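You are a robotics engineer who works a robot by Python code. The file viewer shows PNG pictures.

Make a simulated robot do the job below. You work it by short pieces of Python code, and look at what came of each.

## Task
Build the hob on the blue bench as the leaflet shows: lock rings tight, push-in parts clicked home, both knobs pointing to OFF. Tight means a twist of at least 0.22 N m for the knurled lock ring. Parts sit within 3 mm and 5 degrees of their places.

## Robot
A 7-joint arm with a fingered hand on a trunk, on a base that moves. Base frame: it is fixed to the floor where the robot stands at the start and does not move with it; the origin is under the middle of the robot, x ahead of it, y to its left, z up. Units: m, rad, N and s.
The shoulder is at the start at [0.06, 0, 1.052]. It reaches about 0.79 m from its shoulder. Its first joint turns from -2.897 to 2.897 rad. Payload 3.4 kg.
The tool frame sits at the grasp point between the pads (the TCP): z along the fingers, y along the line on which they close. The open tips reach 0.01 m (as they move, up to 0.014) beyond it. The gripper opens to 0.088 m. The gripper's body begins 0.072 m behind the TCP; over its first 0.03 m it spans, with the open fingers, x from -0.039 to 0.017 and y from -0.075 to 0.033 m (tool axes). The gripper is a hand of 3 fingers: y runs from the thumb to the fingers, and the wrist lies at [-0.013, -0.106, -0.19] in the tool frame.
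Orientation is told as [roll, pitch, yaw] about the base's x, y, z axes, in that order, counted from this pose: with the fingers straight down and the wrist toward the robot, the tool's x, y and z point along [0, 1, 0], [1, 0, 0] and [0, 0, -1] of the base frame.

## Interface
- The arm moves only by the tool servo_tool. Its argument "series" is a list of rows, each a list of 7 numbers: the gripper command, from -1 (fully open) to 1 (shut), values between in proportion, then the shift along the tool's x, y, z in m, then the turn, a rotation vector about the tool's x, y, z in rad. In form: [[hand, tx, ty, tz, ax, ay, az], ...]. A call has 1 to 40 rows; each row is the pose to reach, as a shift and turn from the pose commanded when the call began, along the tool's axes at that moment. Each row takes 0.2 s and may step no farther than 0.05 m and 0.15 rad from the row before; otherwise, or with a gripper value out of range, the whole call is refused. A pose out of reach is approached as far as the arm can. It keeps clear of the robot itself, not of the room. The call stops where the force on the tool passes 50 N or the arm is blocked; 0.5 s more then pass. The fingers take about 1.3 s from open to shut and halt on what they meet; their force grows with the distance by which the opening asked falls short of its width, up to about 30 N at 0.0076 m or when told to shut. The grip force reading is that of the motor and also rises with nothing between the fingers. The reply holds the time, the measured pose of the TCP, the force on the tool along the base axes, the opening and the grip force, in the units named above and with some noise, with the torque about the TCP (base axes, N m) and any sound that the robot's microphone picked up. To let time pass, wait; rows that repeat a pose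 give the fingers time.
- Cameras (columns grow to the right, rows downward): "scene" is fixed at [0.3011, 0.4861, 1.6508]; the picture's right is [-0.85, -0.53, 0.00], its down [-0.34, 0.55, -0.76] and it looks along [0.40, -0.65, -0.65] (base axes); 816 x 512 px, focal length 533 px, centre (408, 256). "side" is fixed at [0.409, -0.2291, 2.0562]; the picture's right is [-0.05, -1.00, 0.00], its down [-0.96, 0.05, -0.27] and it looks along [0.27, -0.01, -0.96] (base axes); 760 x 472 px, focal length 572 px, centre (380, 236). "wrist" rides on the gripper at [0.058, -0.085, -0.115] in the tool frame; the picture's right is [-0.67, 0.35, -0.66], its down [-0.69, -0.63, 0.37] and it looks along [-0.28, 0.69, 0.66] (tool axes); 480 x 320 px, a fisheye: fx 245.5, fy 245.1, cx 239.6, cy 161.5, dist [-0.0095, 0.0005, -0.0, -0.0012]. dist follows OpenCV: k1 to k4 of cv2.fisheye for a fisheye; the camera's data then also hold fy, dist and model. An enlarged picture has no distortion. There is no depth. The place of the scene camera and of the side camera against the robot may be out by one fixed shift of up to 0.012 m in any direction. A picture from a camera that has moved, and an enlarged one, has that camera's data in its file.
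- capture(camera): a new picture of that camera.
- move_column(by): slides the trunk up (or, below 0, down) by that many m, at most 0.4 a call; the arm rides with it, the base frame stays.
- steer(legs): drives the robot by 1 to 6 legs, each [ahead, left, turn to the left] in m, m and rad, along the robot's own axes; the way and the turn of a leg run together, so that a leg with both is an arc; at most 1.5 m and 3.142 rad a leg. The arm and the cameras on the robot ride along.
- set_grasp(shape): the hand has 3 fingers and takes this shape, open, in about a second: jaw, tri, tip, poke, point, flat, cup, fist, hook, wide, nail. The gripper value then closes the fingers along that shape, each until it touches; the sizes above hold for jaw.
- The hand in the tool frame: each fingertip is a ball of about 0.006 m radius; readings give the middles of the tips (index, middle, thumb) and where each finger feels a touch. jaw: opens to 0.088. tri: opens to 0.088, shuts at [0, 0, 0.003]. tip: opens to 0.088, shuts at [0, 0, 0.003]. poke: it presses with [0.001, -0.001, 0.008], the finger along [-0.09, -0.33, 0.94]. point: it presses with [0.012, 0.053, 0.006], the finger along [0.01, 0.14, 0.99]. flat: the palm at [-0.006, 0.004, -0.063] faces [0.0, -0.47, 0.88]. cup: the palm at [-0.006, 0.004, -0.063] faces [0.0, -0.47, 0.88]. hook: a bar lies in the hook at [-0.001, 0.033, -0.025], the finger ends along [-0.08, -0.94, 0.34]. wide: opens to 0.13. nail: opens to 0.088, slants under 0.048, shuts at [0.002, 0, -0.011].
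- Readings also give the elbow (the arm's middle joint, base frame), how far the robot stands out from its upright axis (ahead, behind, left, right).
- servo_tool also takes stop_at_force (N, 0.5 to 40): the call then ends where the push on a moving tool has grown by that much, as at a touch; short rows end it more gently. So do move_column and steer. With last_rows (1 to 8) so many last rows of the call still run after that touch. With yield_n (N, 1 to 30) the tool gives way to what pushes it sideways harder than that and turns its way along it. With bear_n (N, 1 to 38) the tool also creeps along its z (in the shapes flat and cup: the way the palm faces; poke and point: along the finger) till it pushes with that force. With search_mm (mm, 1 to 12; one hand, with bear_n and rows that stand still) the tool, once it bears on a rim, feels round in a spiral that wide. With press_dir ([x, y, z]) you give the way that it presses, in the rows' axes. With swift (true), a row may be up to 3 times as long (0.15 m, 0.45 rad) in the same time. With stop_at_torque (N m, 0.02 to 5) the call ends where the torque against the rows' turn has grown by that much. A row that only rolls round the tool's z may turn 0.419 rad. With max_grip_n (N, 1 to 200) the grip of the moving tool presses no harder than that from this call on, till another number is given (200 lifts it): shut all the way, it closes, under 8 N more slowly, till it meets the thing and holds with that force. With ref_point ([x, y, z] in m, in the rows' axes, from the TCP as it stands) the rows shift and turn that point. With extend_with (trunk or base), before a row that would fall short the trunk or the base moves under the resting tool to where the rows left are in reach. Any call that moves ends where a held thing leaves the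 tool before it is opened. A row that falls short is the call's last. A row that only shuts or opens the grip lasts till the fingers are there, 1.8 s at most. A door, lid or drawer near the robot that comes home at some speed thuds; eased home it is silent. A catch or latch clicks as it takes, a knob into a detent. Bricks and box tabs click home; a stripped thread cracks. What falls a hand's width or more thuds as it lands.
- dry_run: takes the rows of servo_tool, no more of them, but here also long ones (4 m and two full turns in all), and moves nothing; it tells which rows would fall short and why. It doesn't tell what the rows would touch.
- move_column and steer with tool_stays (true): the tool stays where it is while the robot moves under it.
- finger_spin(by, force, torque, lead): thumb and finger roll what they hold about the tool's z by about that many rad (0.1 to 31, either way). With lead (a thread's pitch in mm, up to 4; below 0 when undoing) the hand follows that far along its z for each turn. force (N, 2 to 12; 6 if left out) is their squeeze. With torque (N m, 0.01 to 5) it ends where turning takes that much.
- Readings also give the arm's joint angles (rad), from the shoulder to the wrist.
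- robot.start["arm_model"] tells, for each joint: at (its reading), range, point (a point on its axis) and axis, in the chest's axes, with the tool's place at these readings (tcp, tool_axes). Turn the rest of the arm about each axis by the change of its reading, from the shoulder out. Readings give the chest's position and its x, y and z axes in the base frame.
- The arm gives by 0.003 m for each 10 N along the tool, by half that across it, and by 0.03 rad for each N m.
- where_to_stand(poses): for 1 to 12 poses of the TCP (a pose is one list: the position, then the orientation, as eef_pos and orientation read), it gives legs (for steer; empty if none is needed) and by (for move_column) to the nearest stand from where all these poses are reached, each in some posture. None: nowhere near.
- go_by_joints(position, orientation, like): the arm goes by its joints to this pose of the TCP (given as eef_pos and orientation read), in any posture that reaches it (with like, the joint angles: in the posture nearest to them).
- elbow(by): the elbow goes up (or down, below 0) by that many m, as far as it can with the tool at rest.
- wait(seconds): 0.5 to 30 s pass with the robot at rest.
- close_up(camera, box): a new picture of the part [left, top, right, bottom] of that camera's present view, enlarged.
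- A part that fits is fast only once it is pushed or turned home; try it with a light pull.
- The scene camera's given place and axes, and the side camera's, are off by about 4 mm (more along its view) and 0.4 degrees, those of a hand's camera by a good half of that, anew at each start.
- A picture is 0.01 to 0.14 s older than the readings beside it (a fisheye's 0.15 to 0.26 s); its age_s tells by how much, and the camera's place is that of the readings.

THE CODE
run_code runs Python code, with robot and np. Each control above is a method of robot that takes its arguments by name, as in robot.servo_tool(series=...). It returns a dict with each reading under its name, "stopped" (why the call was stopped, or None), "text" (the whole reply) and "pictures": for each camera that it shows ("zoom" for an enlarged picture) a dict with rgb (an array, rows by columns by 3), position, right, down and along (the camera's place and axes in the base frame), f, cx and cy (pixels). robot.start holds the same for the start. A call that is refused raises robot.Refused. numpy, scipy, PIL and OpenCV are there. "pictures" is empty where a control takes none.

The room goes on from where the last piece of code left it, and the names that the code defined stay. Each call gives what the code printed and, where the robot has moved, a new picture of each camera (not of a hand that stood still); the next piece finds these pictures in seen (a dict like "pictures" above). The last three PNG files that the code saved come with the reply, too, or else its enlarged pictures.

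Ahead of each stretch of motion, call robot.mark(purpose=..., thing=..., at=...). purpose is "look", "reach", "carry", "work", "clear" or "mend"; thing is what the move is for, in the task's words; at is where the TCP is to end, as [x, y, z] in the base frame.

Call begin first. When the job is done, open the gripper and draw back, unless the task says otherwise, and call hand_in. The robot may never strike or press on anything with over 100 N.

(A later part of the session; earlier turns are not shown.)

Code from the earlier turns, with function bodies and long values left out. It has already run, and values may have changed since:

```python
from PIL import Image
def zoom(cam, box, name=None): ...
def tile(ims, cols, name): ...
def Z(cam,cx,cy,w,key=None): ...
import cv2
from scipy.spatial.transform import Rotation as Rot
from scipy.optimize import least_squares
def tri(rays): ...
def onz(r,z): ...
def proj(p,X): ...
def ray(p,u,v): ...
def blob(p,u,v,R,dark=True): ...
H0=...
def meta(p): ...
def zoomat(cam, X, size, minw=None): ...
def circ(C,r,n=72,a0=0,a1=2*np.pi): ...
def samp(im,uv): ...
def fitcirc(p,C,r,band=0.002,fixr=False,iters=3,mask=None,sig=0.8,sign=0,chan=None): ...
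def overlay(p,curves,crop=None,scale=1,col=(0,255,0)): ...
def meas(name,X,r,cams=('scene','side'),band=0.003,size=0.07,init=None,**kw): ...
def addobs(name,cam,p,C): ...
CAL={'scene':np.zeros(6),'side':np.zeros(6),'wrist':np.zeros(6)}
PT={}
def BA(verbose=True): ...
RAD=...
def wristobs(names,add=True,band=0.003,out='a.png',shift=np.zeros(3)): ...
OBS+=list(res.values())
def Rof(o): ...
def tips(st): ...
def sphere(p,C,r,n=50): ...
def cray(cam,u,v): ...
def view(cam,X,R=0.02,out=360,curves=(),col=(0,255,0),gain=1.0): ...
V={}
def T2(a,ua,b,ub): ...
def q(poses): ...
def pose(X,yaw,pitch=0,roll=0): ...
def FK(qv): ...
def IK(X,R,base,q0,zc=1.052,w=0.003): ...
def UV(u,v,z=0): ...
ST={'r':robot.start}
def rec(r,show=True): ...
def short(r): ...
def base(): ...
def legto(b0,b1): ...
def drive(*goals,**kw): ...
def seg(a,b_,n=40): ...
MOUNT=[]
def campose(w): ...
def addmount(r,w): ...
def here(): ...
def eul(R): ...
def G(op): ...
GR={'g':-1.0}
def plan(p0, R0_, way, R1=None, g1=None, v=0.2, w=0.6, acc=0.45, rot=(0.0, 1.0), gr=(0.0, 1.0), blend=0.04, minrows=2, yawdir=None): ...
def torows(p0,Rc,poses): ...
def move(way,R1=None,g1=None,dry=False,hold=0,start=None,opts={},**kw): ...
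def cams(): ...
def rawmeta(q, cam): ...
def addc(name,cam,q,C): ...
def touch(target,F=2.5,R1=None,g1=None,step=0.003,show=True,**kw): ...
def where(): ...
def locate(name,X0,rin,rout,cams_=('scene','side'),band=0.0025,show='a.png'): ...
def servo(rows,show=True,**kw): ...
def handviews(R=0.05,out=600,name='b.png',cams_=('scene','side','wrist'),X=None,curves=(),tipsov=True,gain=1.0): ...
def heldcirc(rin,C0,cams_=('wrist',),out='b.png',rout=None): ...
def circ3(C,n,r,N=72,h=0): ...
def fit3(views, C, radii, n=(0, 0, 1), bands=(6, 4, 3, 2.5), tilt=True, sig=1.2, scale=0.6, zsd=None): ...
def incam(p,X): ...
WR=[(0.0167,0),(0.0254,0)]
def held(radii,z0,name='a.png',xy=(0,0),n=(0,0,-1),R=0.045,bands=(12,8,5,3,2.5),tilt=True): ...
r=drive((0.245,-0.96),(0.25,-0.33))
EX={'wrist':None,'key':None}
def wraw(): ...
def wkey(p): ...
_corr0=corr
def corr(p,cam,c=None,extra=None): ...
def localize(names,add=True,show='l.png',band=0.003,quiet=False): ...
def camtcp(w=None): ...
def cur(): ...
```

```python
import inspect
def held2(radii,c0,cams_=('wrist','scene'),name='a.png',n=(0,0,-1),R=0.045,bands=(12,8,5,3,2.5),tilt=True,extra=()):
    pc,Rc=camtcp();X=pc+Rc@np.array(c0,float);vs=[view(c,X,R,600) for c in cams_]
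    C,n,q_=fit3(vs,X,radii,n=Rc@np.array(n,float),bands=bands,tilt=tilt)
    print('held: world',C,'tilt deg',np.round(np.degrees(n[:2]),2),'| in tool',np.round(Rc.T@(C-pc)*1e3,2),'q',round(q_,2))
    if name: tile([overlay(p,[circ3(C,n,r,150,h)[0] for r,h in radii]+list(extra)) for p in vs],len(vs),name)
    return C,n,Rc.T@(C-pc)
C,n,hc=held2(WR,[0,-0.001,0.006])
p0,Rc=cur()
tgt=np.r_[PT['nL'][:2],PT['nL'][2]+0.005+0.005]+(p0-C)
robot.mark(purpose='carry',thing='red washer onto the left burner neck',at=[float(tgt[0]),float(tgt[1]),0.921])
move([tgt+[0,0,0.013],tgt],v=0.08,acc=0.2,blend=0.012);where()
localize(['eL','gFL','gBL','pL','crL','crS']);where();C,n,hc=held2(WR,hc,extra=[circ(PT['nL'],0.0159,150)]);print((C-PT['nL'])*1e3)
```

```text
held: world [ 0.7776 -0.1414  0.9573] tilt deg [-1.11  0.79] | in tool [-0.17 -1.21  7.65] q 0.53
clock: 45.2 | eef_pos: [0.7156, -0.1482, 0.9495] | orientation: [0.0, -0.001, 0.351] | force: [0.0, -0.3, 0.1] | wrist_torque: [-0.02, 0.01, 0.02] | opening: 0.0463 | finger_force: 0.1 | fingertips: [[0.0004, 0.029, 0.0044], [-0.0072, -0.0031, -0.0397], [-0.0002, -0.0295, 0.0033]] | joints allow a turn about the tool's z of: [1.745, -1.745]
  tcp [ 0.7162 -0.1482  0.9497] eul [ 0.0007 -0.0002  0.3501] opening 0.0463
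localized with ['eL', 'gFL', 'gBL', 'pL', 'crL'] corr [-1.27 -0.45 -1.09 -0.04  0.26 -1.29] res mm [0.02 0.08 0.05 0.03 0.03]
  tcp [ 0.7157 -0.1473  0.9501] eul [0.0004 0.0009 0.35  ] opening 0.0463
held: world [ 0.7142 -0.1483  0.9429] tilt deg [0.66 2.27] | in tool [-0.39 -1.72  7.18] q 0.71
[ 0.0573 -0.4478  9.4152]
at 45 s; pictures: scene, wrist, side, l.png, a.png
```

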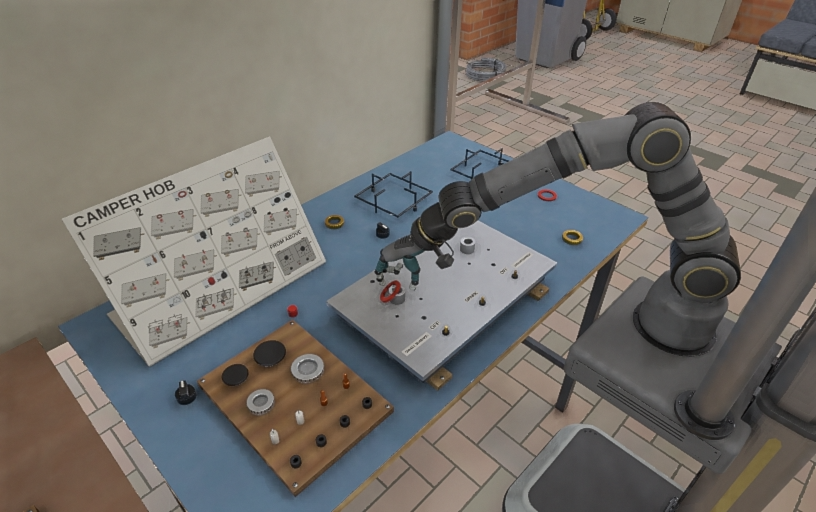

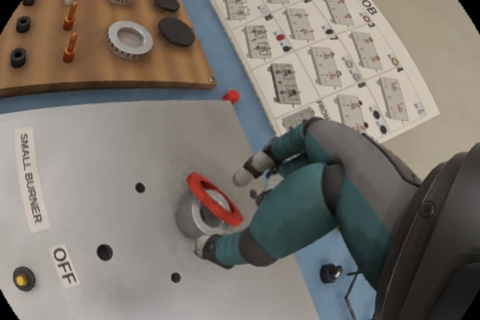

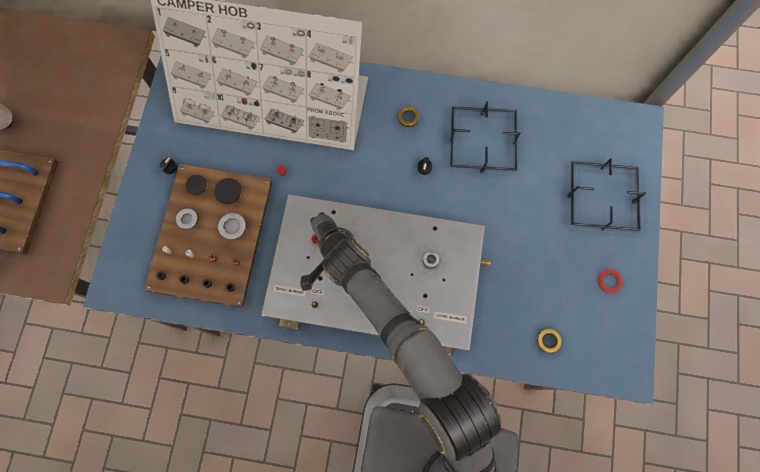

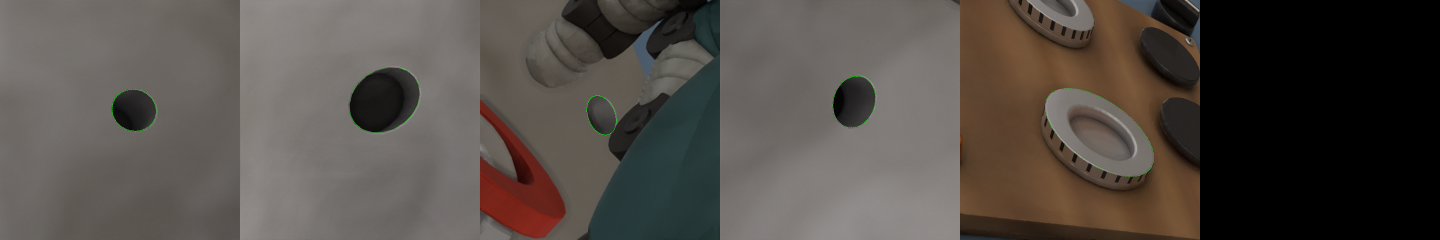

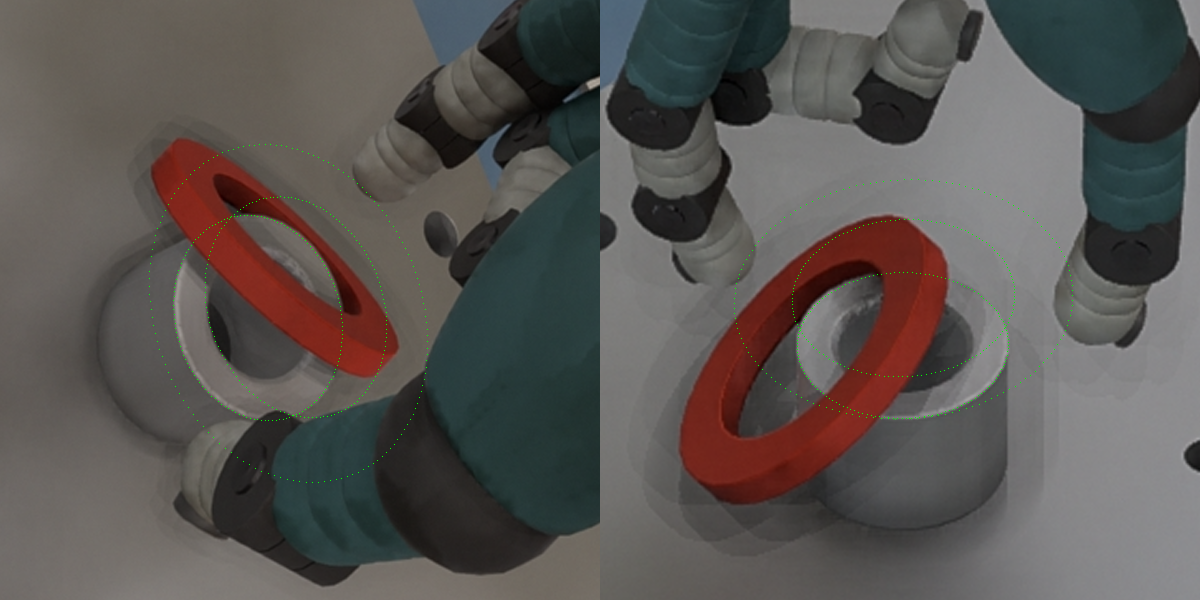

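```python
pw,ps=view('wrist',PT['nL'],0.045,700),view('scene',PT['nL'],0.045,700);pd=view('side',PT['nL'],0.045,700)
tile([pw['rgb'],ps['rgb'],pd['rgb']],3,'b.png')
# coarse search for the pose by colour
def redmask(p):
    im=p['rgb'].astype(float);return ((im[...,0]>1.7*im[...,1])&(im[...,0]>60)).astype(np.float32)
def render(p,C,n,ri=0.0167,ro=0.0254,h=0.005):
    m=np.zeros(p['rgb'].shape[:2],np.uint8)
    rings=[proj(p,circ3(C,n,r,36,hh)[0]) for r in (ri,ro) for hh in (0,-h)]
    for i in range(36):
        q_=np.array([rg[j%36] for rg in rings for j in (i,i+1)]);cv2.fillConvexPoly(m,cv2.convexHull(np.round((q_-.5)*16).astype(np.int32)),255,cv2.LINE_AA,4)
    return m/255.
from scipy.optimize import minimize
ms=[redmask(pw),redmask(ps)]
def cost(x): 
    n=[x[3],x[4],1];return sum(np.abs(render(p,PT['nL']+x[:3]*0.03,n)-m).sum() for p,m in zip((pw,ps),ms))/1e3
best=min((minimize(cost,np.array([0.4,0.2,0,a,b]),method='Powell',options=dict(xtol=1e-3,ftol=1e-3)) for a,b in ((1,0.3),(0.8,0.8))),key=lambda s:s.fun)
x=best.x;print(best.fun,x)
Cw,nw,q_=fit3([pw,ps],PT['nL']+x[:3]*0.03,WR,n=[x[3],x[4],1],bands=(5,3,2.5))
print(Cw,(Cw-PT['nL'])*1e3,nw,'tilt',np.degrees(np.arccos(nw[2])),'dir',np.degrees(np.arctan2(nw[1],nw[0])),q_)
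low=circ3(Cw,nw,0.0254,200,-0.005)[0];print('lowest',low[low[:,2].argmin()],'plate',PT['eL'][2])
tile([overlay(p,[circ3(Cw,nw,r,200)[0] for r,h in WR]) for p in (pw,ps)],2,'a.png')
```

```text
12.31353725490196 [ 0.4701  0.2093 -0.1022  0.8307  0.3766]
[ 0.7284 -0.1416  0.9305] [14.2155  6.2372 -3.0452] [0.6153 0.28   0.7369] tilt 42.536102905987875 dir 24.46923069628557 0.718475073313783
lowest [ 0.7424 -0.1354  0.9096] plate 0.9096381952111262
at 45 s; pictures: a.png
```

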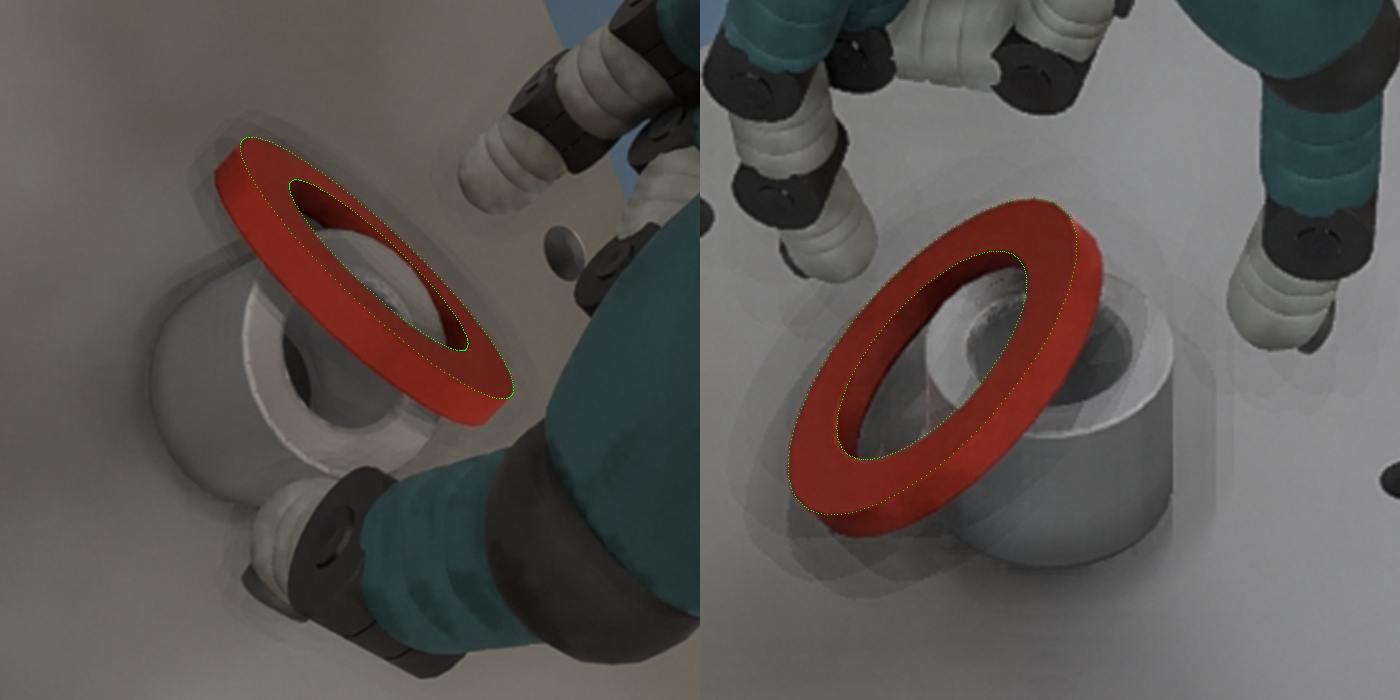

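```python
mid=Cw-0.0025*nw;dirw=np.arctan2(nw[1],nw[0]);tiltw=np.arccos(nw[2])
Rg=Rof([0,0,dirw-np.pi/2]);axis=np.array([-np.sin(dirw),np.cos(dirw),0])
Rp=Rot.from_rotvec(-axis*tiltw).as_matrix()@Rg
Xg=mid-Rg@[0,-0.0006,0.0032]
b=base();qn=np.array(ST['r']['joint angles'])
q1=IK(Xg,Rg,b,qn);print(q1);q2=IK(PT['nL']+[0,0,0.0],Rp,b,q1[0]);print(q2, Rp@[0,0,1])
p0,Rc=cur()
way=[p0+[0,0,0.016],Xg+[0,0,0.032],Xg+[0,0,0.012]]
move(way,Rg,G(0.066),dry=True,rot=(0.12,0.85),gr=(0,0.3),w=0.7,blend=0.008);
handviews(R=0.045)
```

```text
(array([-0.9189,  0.9818, -0.0953,  0.8517, -0.5534,  1.4785,  1.8818]), np.float64(4.925228410629695e-06), np.float64(3.7051305102454126e-05))
(array([-1.3505,  0.5977, -0.4782,  1.799 , -1.0684,  0.6877,  3.002 ]), np.float64(5.684449152403988e-06), np.float64(6.067136328687457e-05)) [ 0.6153  0.28   -0.7369]
20 every row is in reach
fingertips at the last pose, as now bent (base frame): [[0.739, -0.169, 0.94], [0.718, -0.143, 0.984], [0.715, -0.116, 0.941]]
at 45 s; pictures: scene, wrist, side, b.png
```

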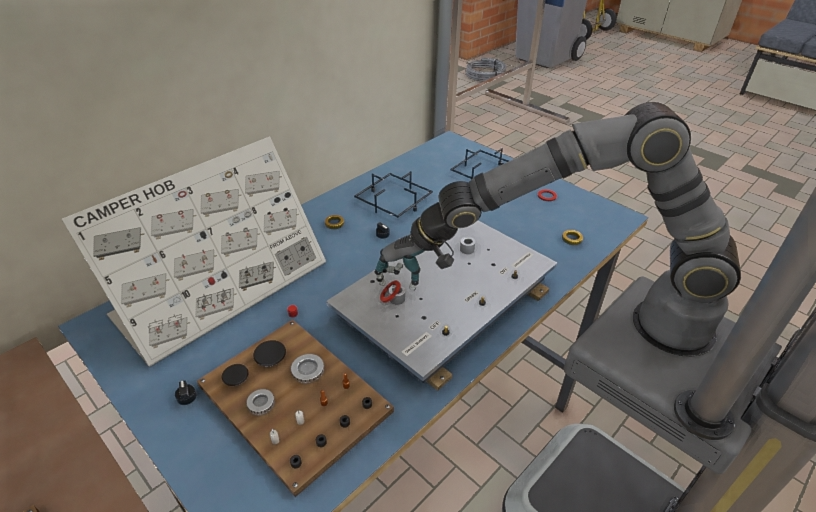

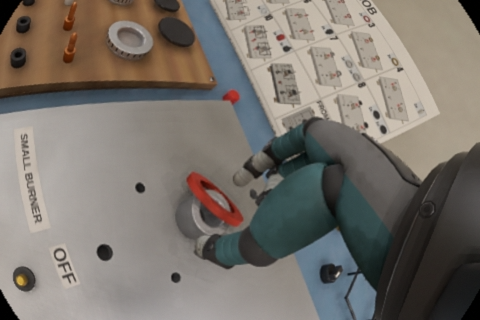

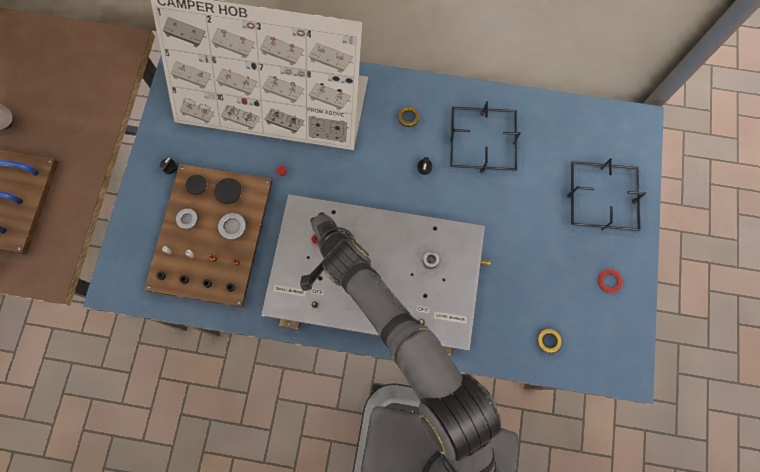

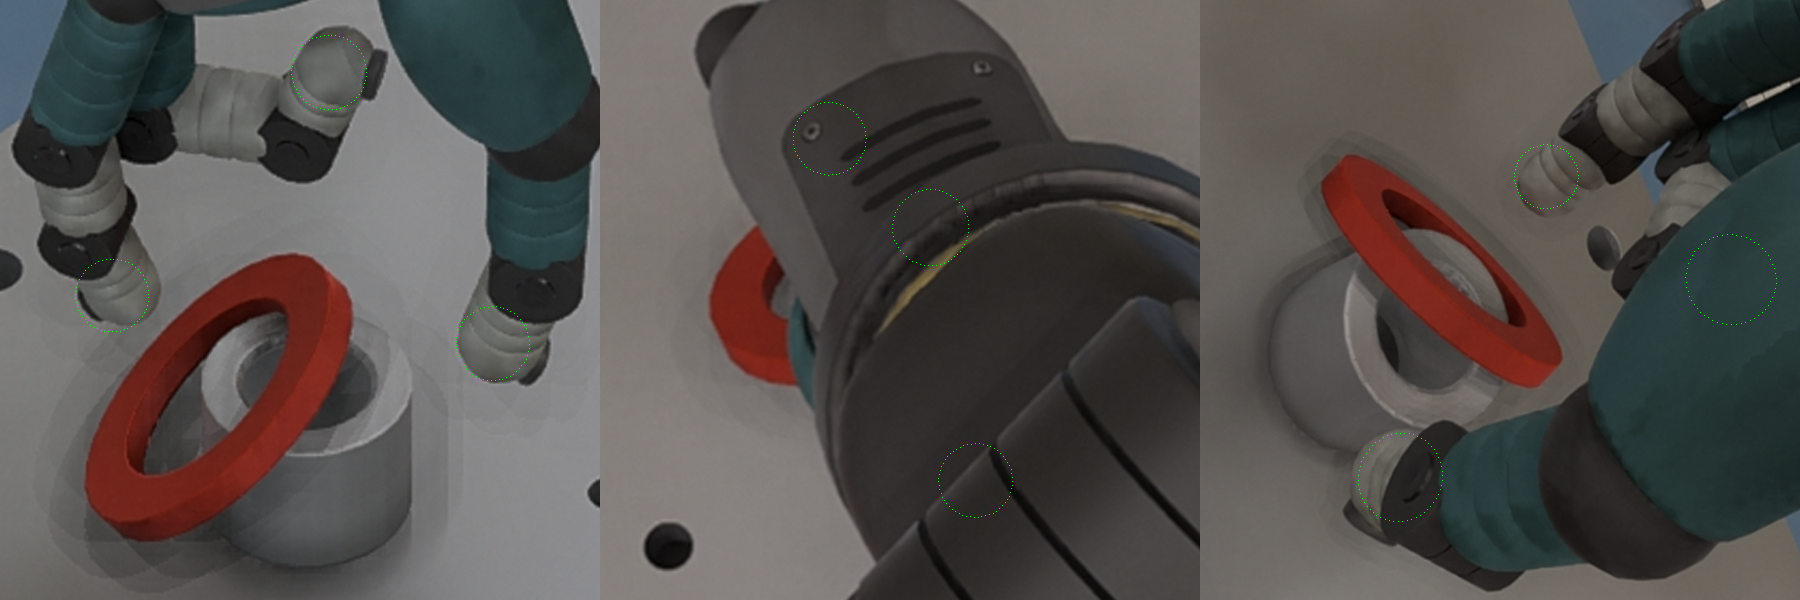

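```python
def chain(steps,start=None):
    p0,Rc=cur() if start is None else start;p,R=p0,Rc;poses=[]
    for X,R1 in steps:
        n=max(int(np.ceil(np.linalg.norm(np.array(X)-p)/0.045)),int(np.ceil(Rot.from_matrix(R1@R.T).magnitude()/0.14)),1)
        rv=Rot.from_matrix(R1@R.T).as_rotvec()
        poses+=[(p+(np.array(X)-p)*i/n,Rot.from_rotvec(rv*i/n).as_matrix()@R,GR['g']) for i in range(1,n+1)];p,R=np.array(X,float),R1
    rows=torows(p0,Rc,poses)
    if len(rows)>40: rows=rows[::-1][::int(np.ceil(len(rows)/40))][::-1]
    print(len(rows),robot.dry_run(series=rows)['text'].split('\nfingertips')[0])
chain([(Xg+[0,0,0.03],Rg),(Xg,Rg),(PT['nL']+[0,0,0.03],Rp),(PT['nL']-[0,0,0.018],Rp)])
```

```text
20 every row is in reach
at 45 s; pictures: scene, wrist, side
```

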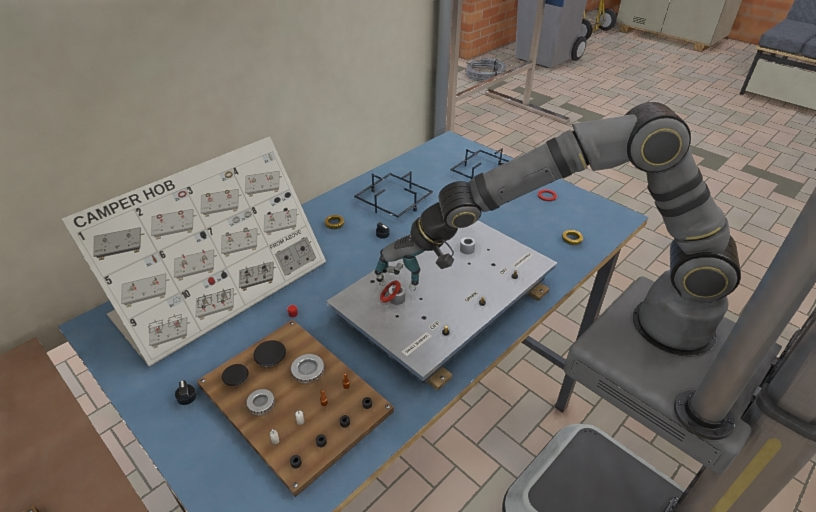

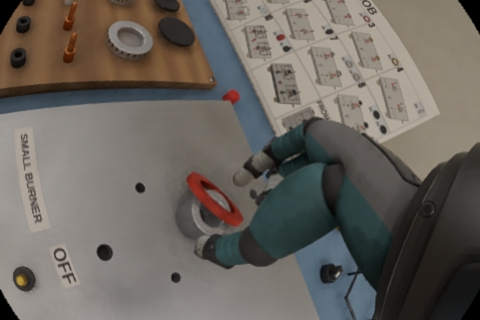

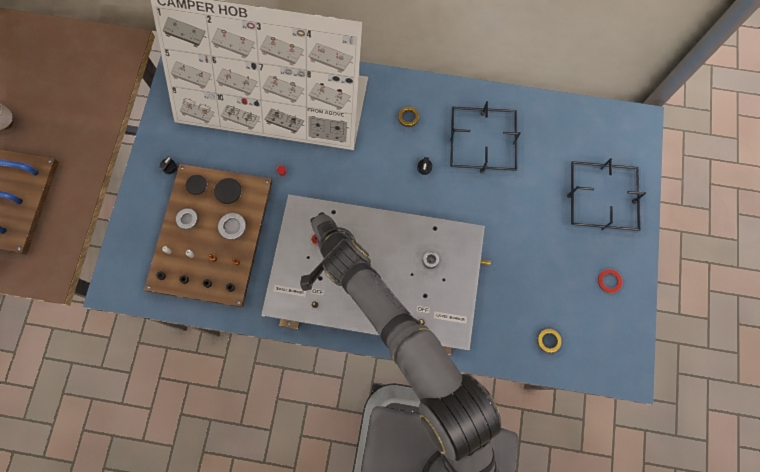

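```python
robot.mark(purpose='mend',thing='red washer leaning on the left neck',at=[float(a) for a in Xg])
way=[p0+[0,0,0.016],Xg+[0,0,0.032],Xg+[0,0,0.006]]
move(way,Rg,G(0.066),rot=(0.1,0.68),gr=(0,0.3),w=0.7,blend=0.008,opts=dict(max_grip_n=4));where()
localize(['eL','gFL','gBL','pL','eR','gFR','sL'][:6]);p1,R1=where();print('to go',(Xg-p1)*1e3)
handviews(R=0.045,curves=[circ3(Cw,nw,r,150)[0] for r,h in WR])
```

```text
clock: 50.7 | eef_pos: [0.7277, -0.1421, 0.9387] | orientation: [0.004, 0.0, -1.144] | force: [0.4, 0.1, 0.8] | wrist_torque: [0.0, 0.0, 0.02] | opening: 0.07 | finger_force: 0.0 | fingertips: [[0.0002, 0.0391, 0.0047], [-0.0078, -0.0027, -0.0402], [0.0002, -0.0407, 0.0031]] | joints allow a turn about the tool's z of: [0.175, -3.142]
  tcp [ 0.7274 -0.1425  0.9385] eul [ 0.0031 -0.     -1.1436] opening 0.07
  rejected pL 4.08 0.34
  rejected eR 2.71 0.23
  rejected gFR 5.19 0.39
localized with ['eL', 'gBL'] corr [ 0.73 -1.22  0.8   0.66  0.93  0.84] res mm [0.02 0.02]
  tcp [ 0.7278 -0.1445  0.9386] eul [ 0.0024 -0.0014 -1.1436] opening 0.07
to go [-0.7511  1.7034 -6.7421]
at 51 s; pictures: scene, wrist, side, l.png, b.png
```

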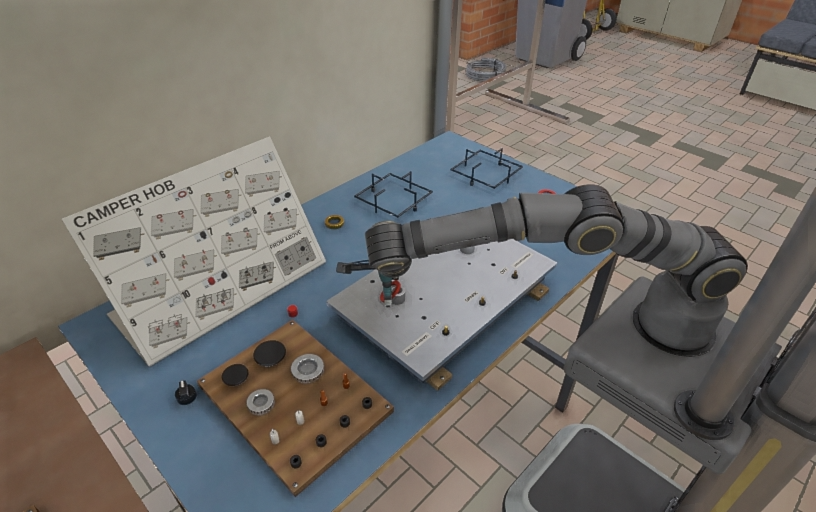

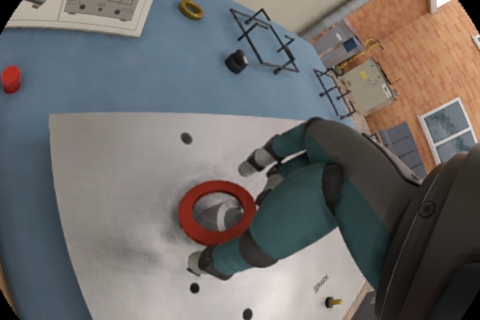

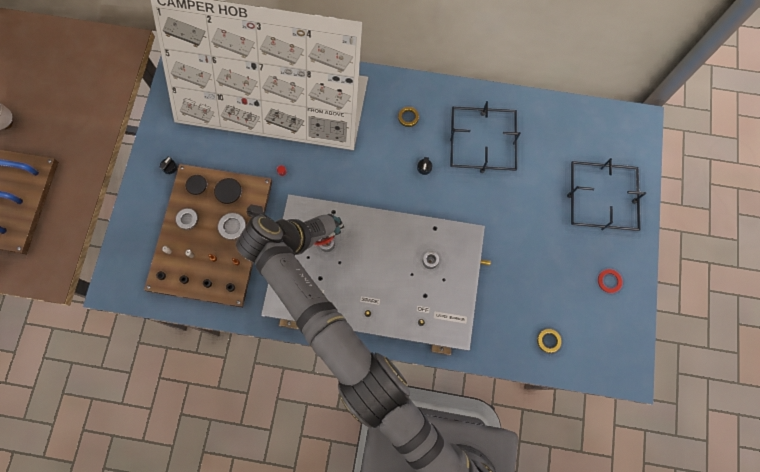

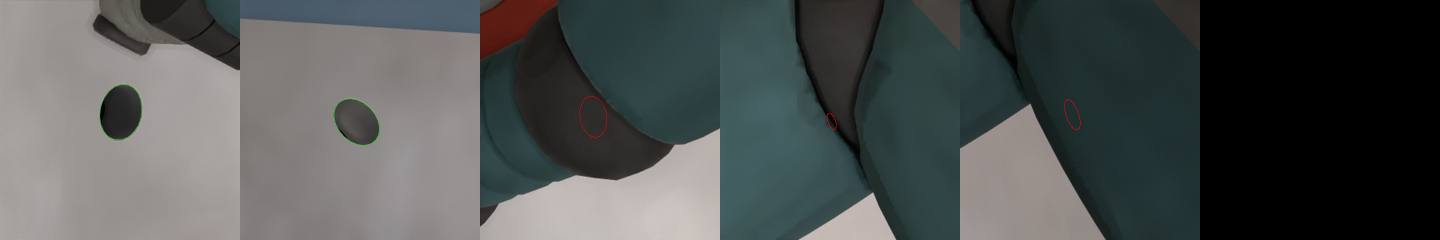

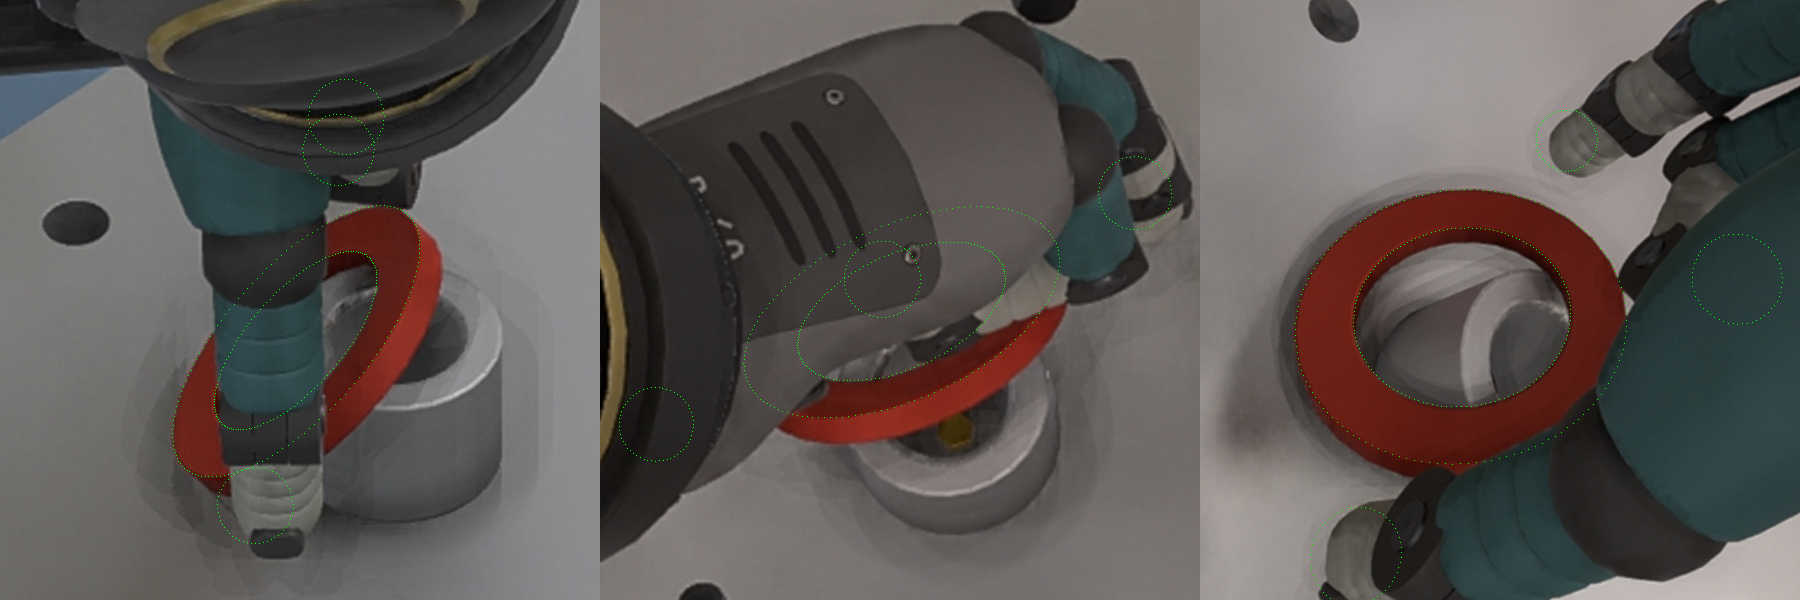

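```python
src=inspect.getsource(BA) if False else None
import types
code=BA.__code__
consts=tuple(0.0008 if c==.0004 else (0.0016 if c==.0012 else c) for c in code.co_consts)
BA=types.FunctionType(code.replace(co_consts=consts),globals(),'BA',BA.__defaults__);print([c for c in BA.__code__.co_consts if isinstance(c,float)])
localize(['eL','gBL','gFL','r2'],add=True)
BA();
localize(['eL','gBL','gFL','r2'],add=False);where()
TIPM={'i':np.array([0,0,0.0036]),'t':np.array([0,0,0.0029])}
def ctips():
    p,R=camtcp();return p+np.array(ST['r']['fingertips'])@R.T
def handviews(R=0.05,out=600,name='b.png',cams_=('scene','side','wrist'),X=None,curves=(),tipsov=True,gain=1.0):
    ims=[];X=cur()[0] if X is None else X;T=ctips()
    for cam in cams_:
        p=view(cam,X,R,out,gain=gain);V['hv',cam]=p;ims.append(overlay(p,([sphere(p,c,rr,80) for c,rr in zip(T,(0.005,0.0052,0.0062))] if tipsov else [])+list(curves)))
    tile(ims,len(ims),name)
handviews(R=0.055,out=800,cams_=('scene','wrist'))
```

```text
[0.5, 0.001, 1000.0]
localized with ['eL', 'gBL'] corr [ 0.73 -1.22  0.8   0.66  0.94  0.85] res mm [0.02 0.02]
cost 13.118224611221933 shift [-0.5096 -3.4769  0.4193]
scene [-0.0799 -2.4936  2.4437  6.6863  5.1771 -2.3327]
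side [ 5.2473  2.4466 -1.8305 -0.1743  5.4546 -1.1218]
wrist [-0.6675 -0.9974 -0.0727 -2.6422  1.4812 -1.1511]
G2BL [ 0.8891 -0.6974  0.873 ] sd [0.6 0.6 1.7] res [0.19 0.23 0.04]
G2topB [ 0.8789 -0.7693  0.9041] sd [0.6 0.6 1.7] res [0.02 0.13 0.13]
capL [0.8581 0.0701 0.8775] sd [0.6 0.5 1.7] res [0.06 0.05]
capS [0.8759 0.1398 0.8775] sd [0.6 0.6 1.7] res [0.07 0.06]
crL [0.7761 0.0593 0.8786] sd [0.5 0.5 1.7] res [0.06 0.05 0.05 0.13 0.06]
crS [0.7976 0.157  0.8786] sd [0.6 0.6 1.7] res [0.07 0.11 0.06]
eL [ 0.6901 -0.1072  0.9097] sd [0.5 0.4 1.6] res [0.03 0.04 0.04 0.13 0.08 0.05 0.05]
eR [ 0.6435 -0.3183  0.9096] sd [0.5 0.5 1.6] res [0.04 0.04 0.06]
g1 [0.6756 0.2075 0.8768] sd [0.6 0.6 1.7] res [0.02 0.02 0.01]
g2 [0.6648 0.1587 0.8768] sd [0.6 0.6 1.7] res [0.02 0.07 0.05]
g3 [0.654  0.1098 0.8768] sd [0.6 0.6 1.7] res [0.01 0.   0.01]
g4 [0.6432 0.061  0.8768] sd [0.5 0.5 1.7] res [0.03 0.05 0.03]
gBL [ 0.7856 -0.1621  0.9096] sd [0.5 0.4 1.6] res [0.08 0.04 0.1  0.11 0.07 0.07]
gBR [ 0.7391 -0.3733  0.9097] sd [0.5 0.5 1.6] res [0.05 0.05]
gFL [ 0.6449 -0.131   0.9096] sd [0.5 0.5 1.6] res [0.04 0.04 0.07 0.11 0.15]
gFR [ 0.5983 -0.3421  0.9096] sd [0.5 0.5 1.6] res [0.04 0.02 0.06]
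nL [ 0.7151 -0.1465  0.9336] sd [0.5 0.5 1.7] res [0.04 0.14 0.03 0.14]
nR [ 0.6685 -0.3577  0.9336] sd [0.5 0.5 1.7] res [0.03 0.03]
pL [ 0.6759 -0.1717  0.9097] sd [0.5 0.5 1.6] res [0.06 0.08 0.04 0.01]
pR [ 0.6293 -0.3828  0.9096] sd [0.5 0.6 1.6] res [0.05 0.04]
r1 [ 0.5002 -0.5982  0.8604] sd [0.6 0.7 1.7] res [0.02 0.08 0.07]
r2 [ 1.0275 -0.3395  0.8604] sd [0.6 0.5 1.7] res [0.06 0.06]
w1 [ 0.6197 -0.7465  0.8543] sd [0.7 0.8 1.7] res [0.08 0.13 0.06]
w2 [ 0.9487 -0.8096  0.8543] sd [0.7 0.8 1.7] res [0.04 0.03]
w2b [ 0.9472 -0.8671  0.8543] sd [0.8 0.8 1.7] res [0.09 0.14 0.13]
pose [ 0.2858 -0.0963  1.312 ] [ 0.   -0.09 -0.19 -0.42 -0.1  -0.24]
pose [ 0.6171 -0.1228  1.0651] [-0.59 -0.11 -0.36  0.22 -0.91 -0.18]
pose [ 0.6787 -0.1147  1.0804] [ 0.49  0.5   0.39 -0.64  1.33 -0.2 ]
pose [ 0.7445 -0.0414  1.0531] [ 0.12 -0.11 -0.06  0.14  0.26  0.22]
pose [ 0.8491 -0.783   1.0131] [-0.11 -0.19  0.23  0.29 -0.24  0.21]
localized with ['eL', 'gBL'] corr [ 0.15 -0.14 -0.16 -0.03  0.4   0.72] res mm [0.02 0.02]
  tcp [ 0.7271 -0.1431  0.9384] eul [ 0.0024 -0.0005 -1.1438] opening 0.07
at 51 s; pictures: l.png, b.png
```

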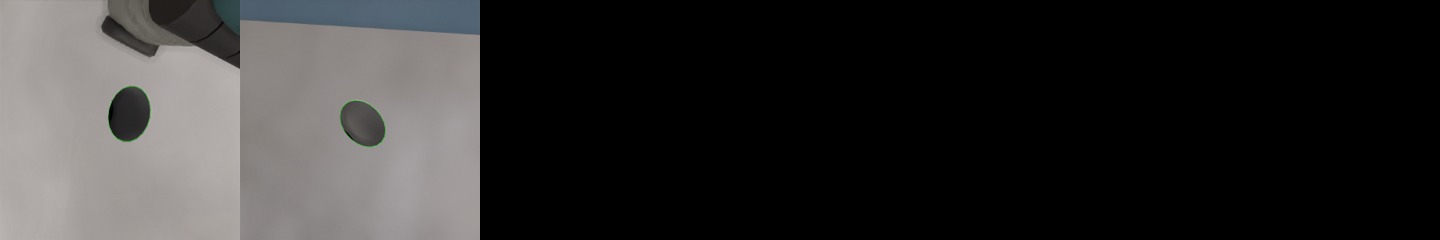

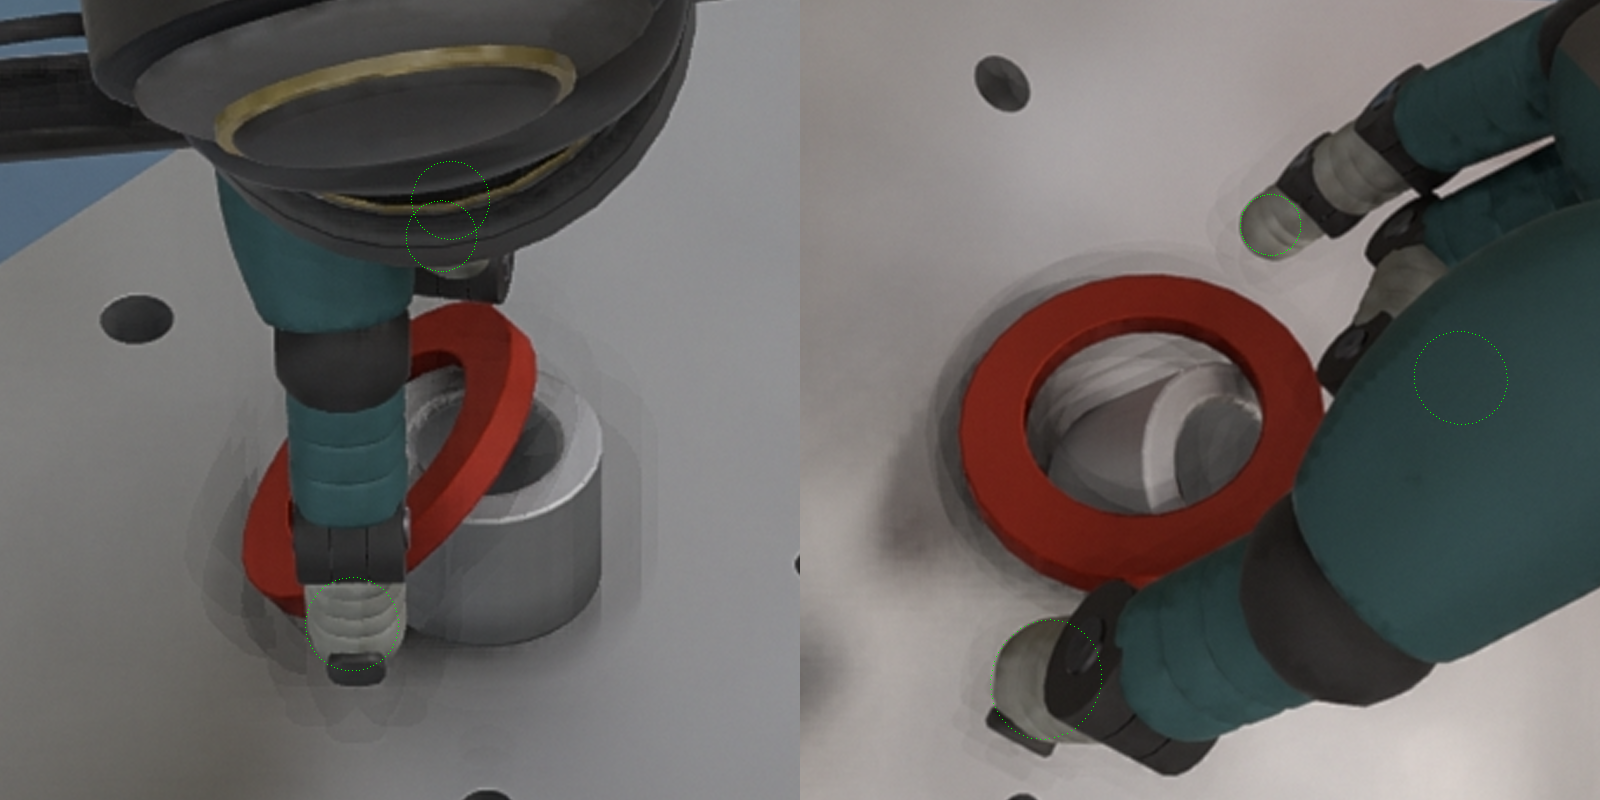

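```python
def patch(co):
    return co.replace(co_consts=tuple(patch(c) if isinstance(c,types.CodeType) else (0.0007 if c==.0004 else (0.0016 if c==.0012 else c)) for c in co.co_consts))
BA=types.FunctionType(patch(BA.__code__),globals(),'BA',BA.__defaults__)
Cw=Cw+[0.0009,0.0013,0]
vs=[view(c,Cw,0.04,600) for c in ('wrist','scene')]
Cw,nw,q_=fit3(vs,Cw,WR,n=nw,bands=(5,3,2.5));print(Cw,nw,q_)
mid=Cw-0.0025*nw;dirw=np.arctan2(nw[1],nw[0]);tiltw=np.arccos(nw[2]);print(np.degrees([dirw,tiltw]))
Xg=mid-Rg@[-0.0003,-0.0006,0.0036]
p0,Rc=cur();print((Xg-p0)*1e3)
move([Xg],None,G(0.060),v=0.03,minrows=3);where()
localize(['eL','gBL','gFL']);p1,R1=where();print('off',R1.T@(Xg-p1)*1e3)
handviews(R=0.045,out=700,cams_=('scene','wrist'),curves=[circ3(Cw,nw,r,150)[0] for r,h in WR])
```

```text
[ 0.7294 -0.1403  0.9303] [0.6128 0.2825 0.738 ] 0.7339743589743589
[24.7477 42.4396]
[ 1.2777  1.6189 -6.3328]
clock: 51.8 | eef_pos: [0.7296, -0.1415, 0.9322] | orientation: [0.004, 0.0, -1.144] | force: [0.3, 1.0, -0.2] | wrist_torque: [0.02, -0.02, -0.01] | opening: 0.0605 | finger_force: 0.0 | fingertips: [[0.0, 0.0345, 0.0023], [-0.0066, -0.0034, -0.0394], [0.0001, -0.036, 0.0033]] | joints allow a turn about the tool's z of: [0.175, -3.142]
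  tcp [ 0.7295 -0.1411  0.9326] eul [ 0.0028 -0.0002 -1.1442] opening 0.0605
localized with ['eL', 'gBL'] corr [-0.08  0.72  1.39 -0.48  0.02 -0.25] res mm [0.02 0.02]
  tcp [ 0.7286 -0.1414  0.932 ] eul [ 0.0012  0.     -1.1445] opening 0.0605
off [-0.286  -0.0598 -0.08  ]
at 52 s; pictures: scene, wrist, side, l.png, b.png
```

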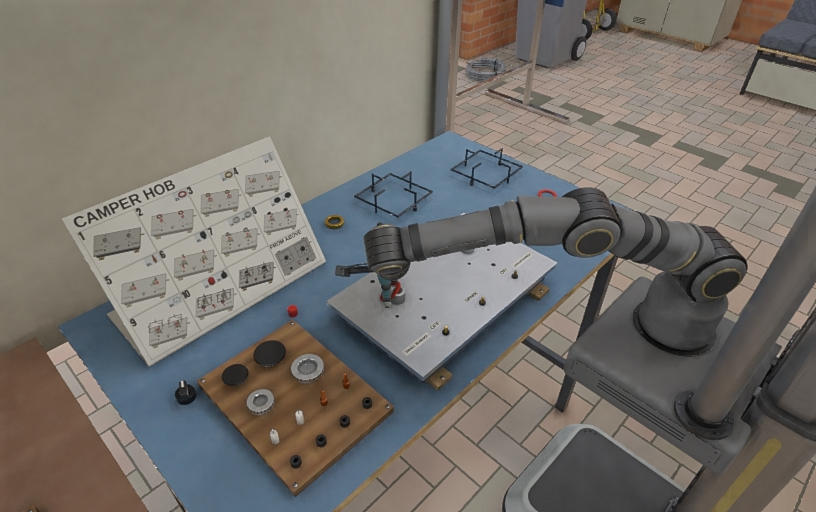

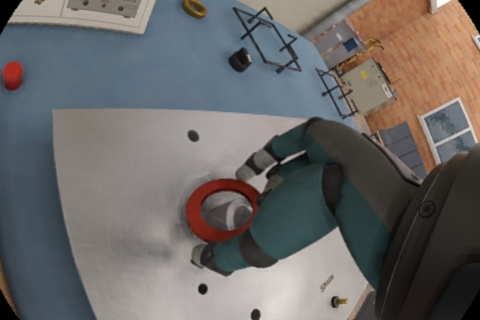

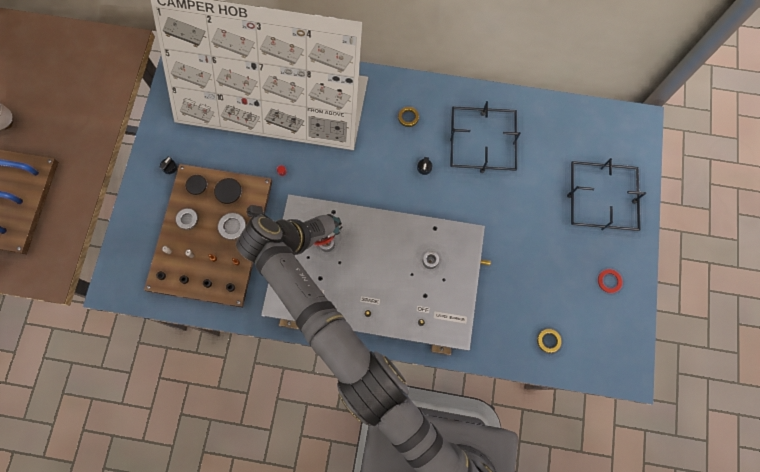

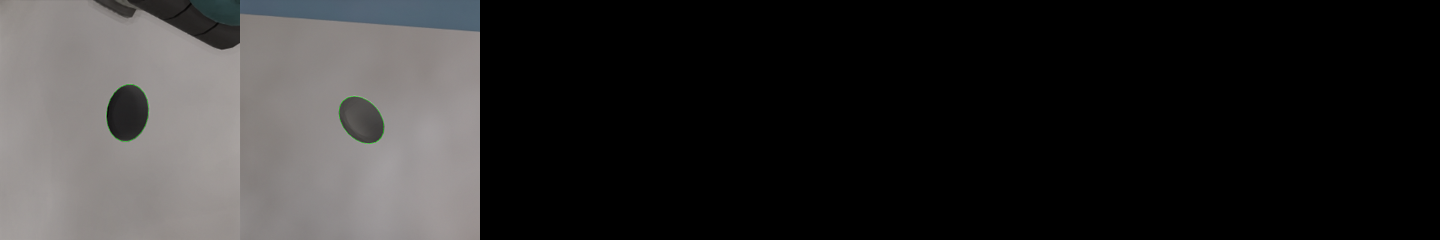

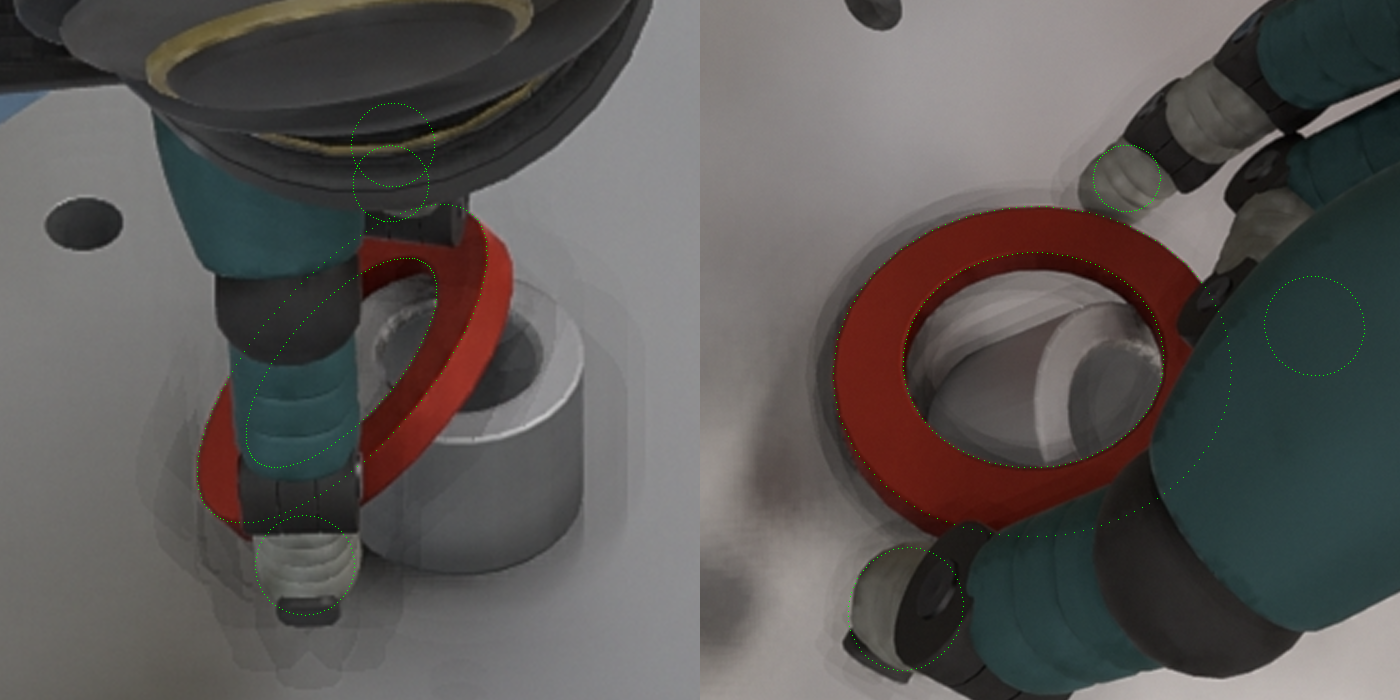

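```python
r=servo([[1,0,0,0,0,0,0]],max_grip_n=4)
localize(['eL','gBL','gFL'],add=False);p1,R1=where()
C,n,hc=held2(WR,R1.T@(Cw-p1),n=R1.T@nw)
```

```text
clock: 54.0 | eef_pos: [0.7311, -0.1422, 0.9321] | orientation: [0.004, 0.0, -1.144] | force: [3.6, -2.0, 0.0] | mean force: [0.29, -0.35, 0.11] | wrist_torque: [0.02, 0.0, 0.02] | opening: 0.0331 | finger_force: 3.5 | fingertips: [[0.001, 0.021, 0.0027], [-0.0073, -0.0026, -0.0466], [0.0, -0.0252, 0.0027]] | touch: [[-0.0009, 0.0167, 0.0025], -, [-0.0045, -0.0265, 0.0082]] | joints allow a turn about the tool's z of: [0.175, -3.142] | stopped in row 1: the held thing left the tool; the commanded pose is now the measured one
localized with ['eL', 'gBL'] corr [ 0.51  0.7  -0.16 -0.36 -0.03 -0.88] res mm [0.02 0.02]
  tcp [ 0.73   -0.1426  0.9315] eul [ 0.0054  0.0015 -1.1441] opening 0.0331
held: world [ 0.7295 -0.1398  0.9312] tilt deg [35.1  13.97] | in tool [ 0.69 -2.74  0.33] q 0.71
at 54 s; pictures: scene, wrist, side, l.png, a.png
```

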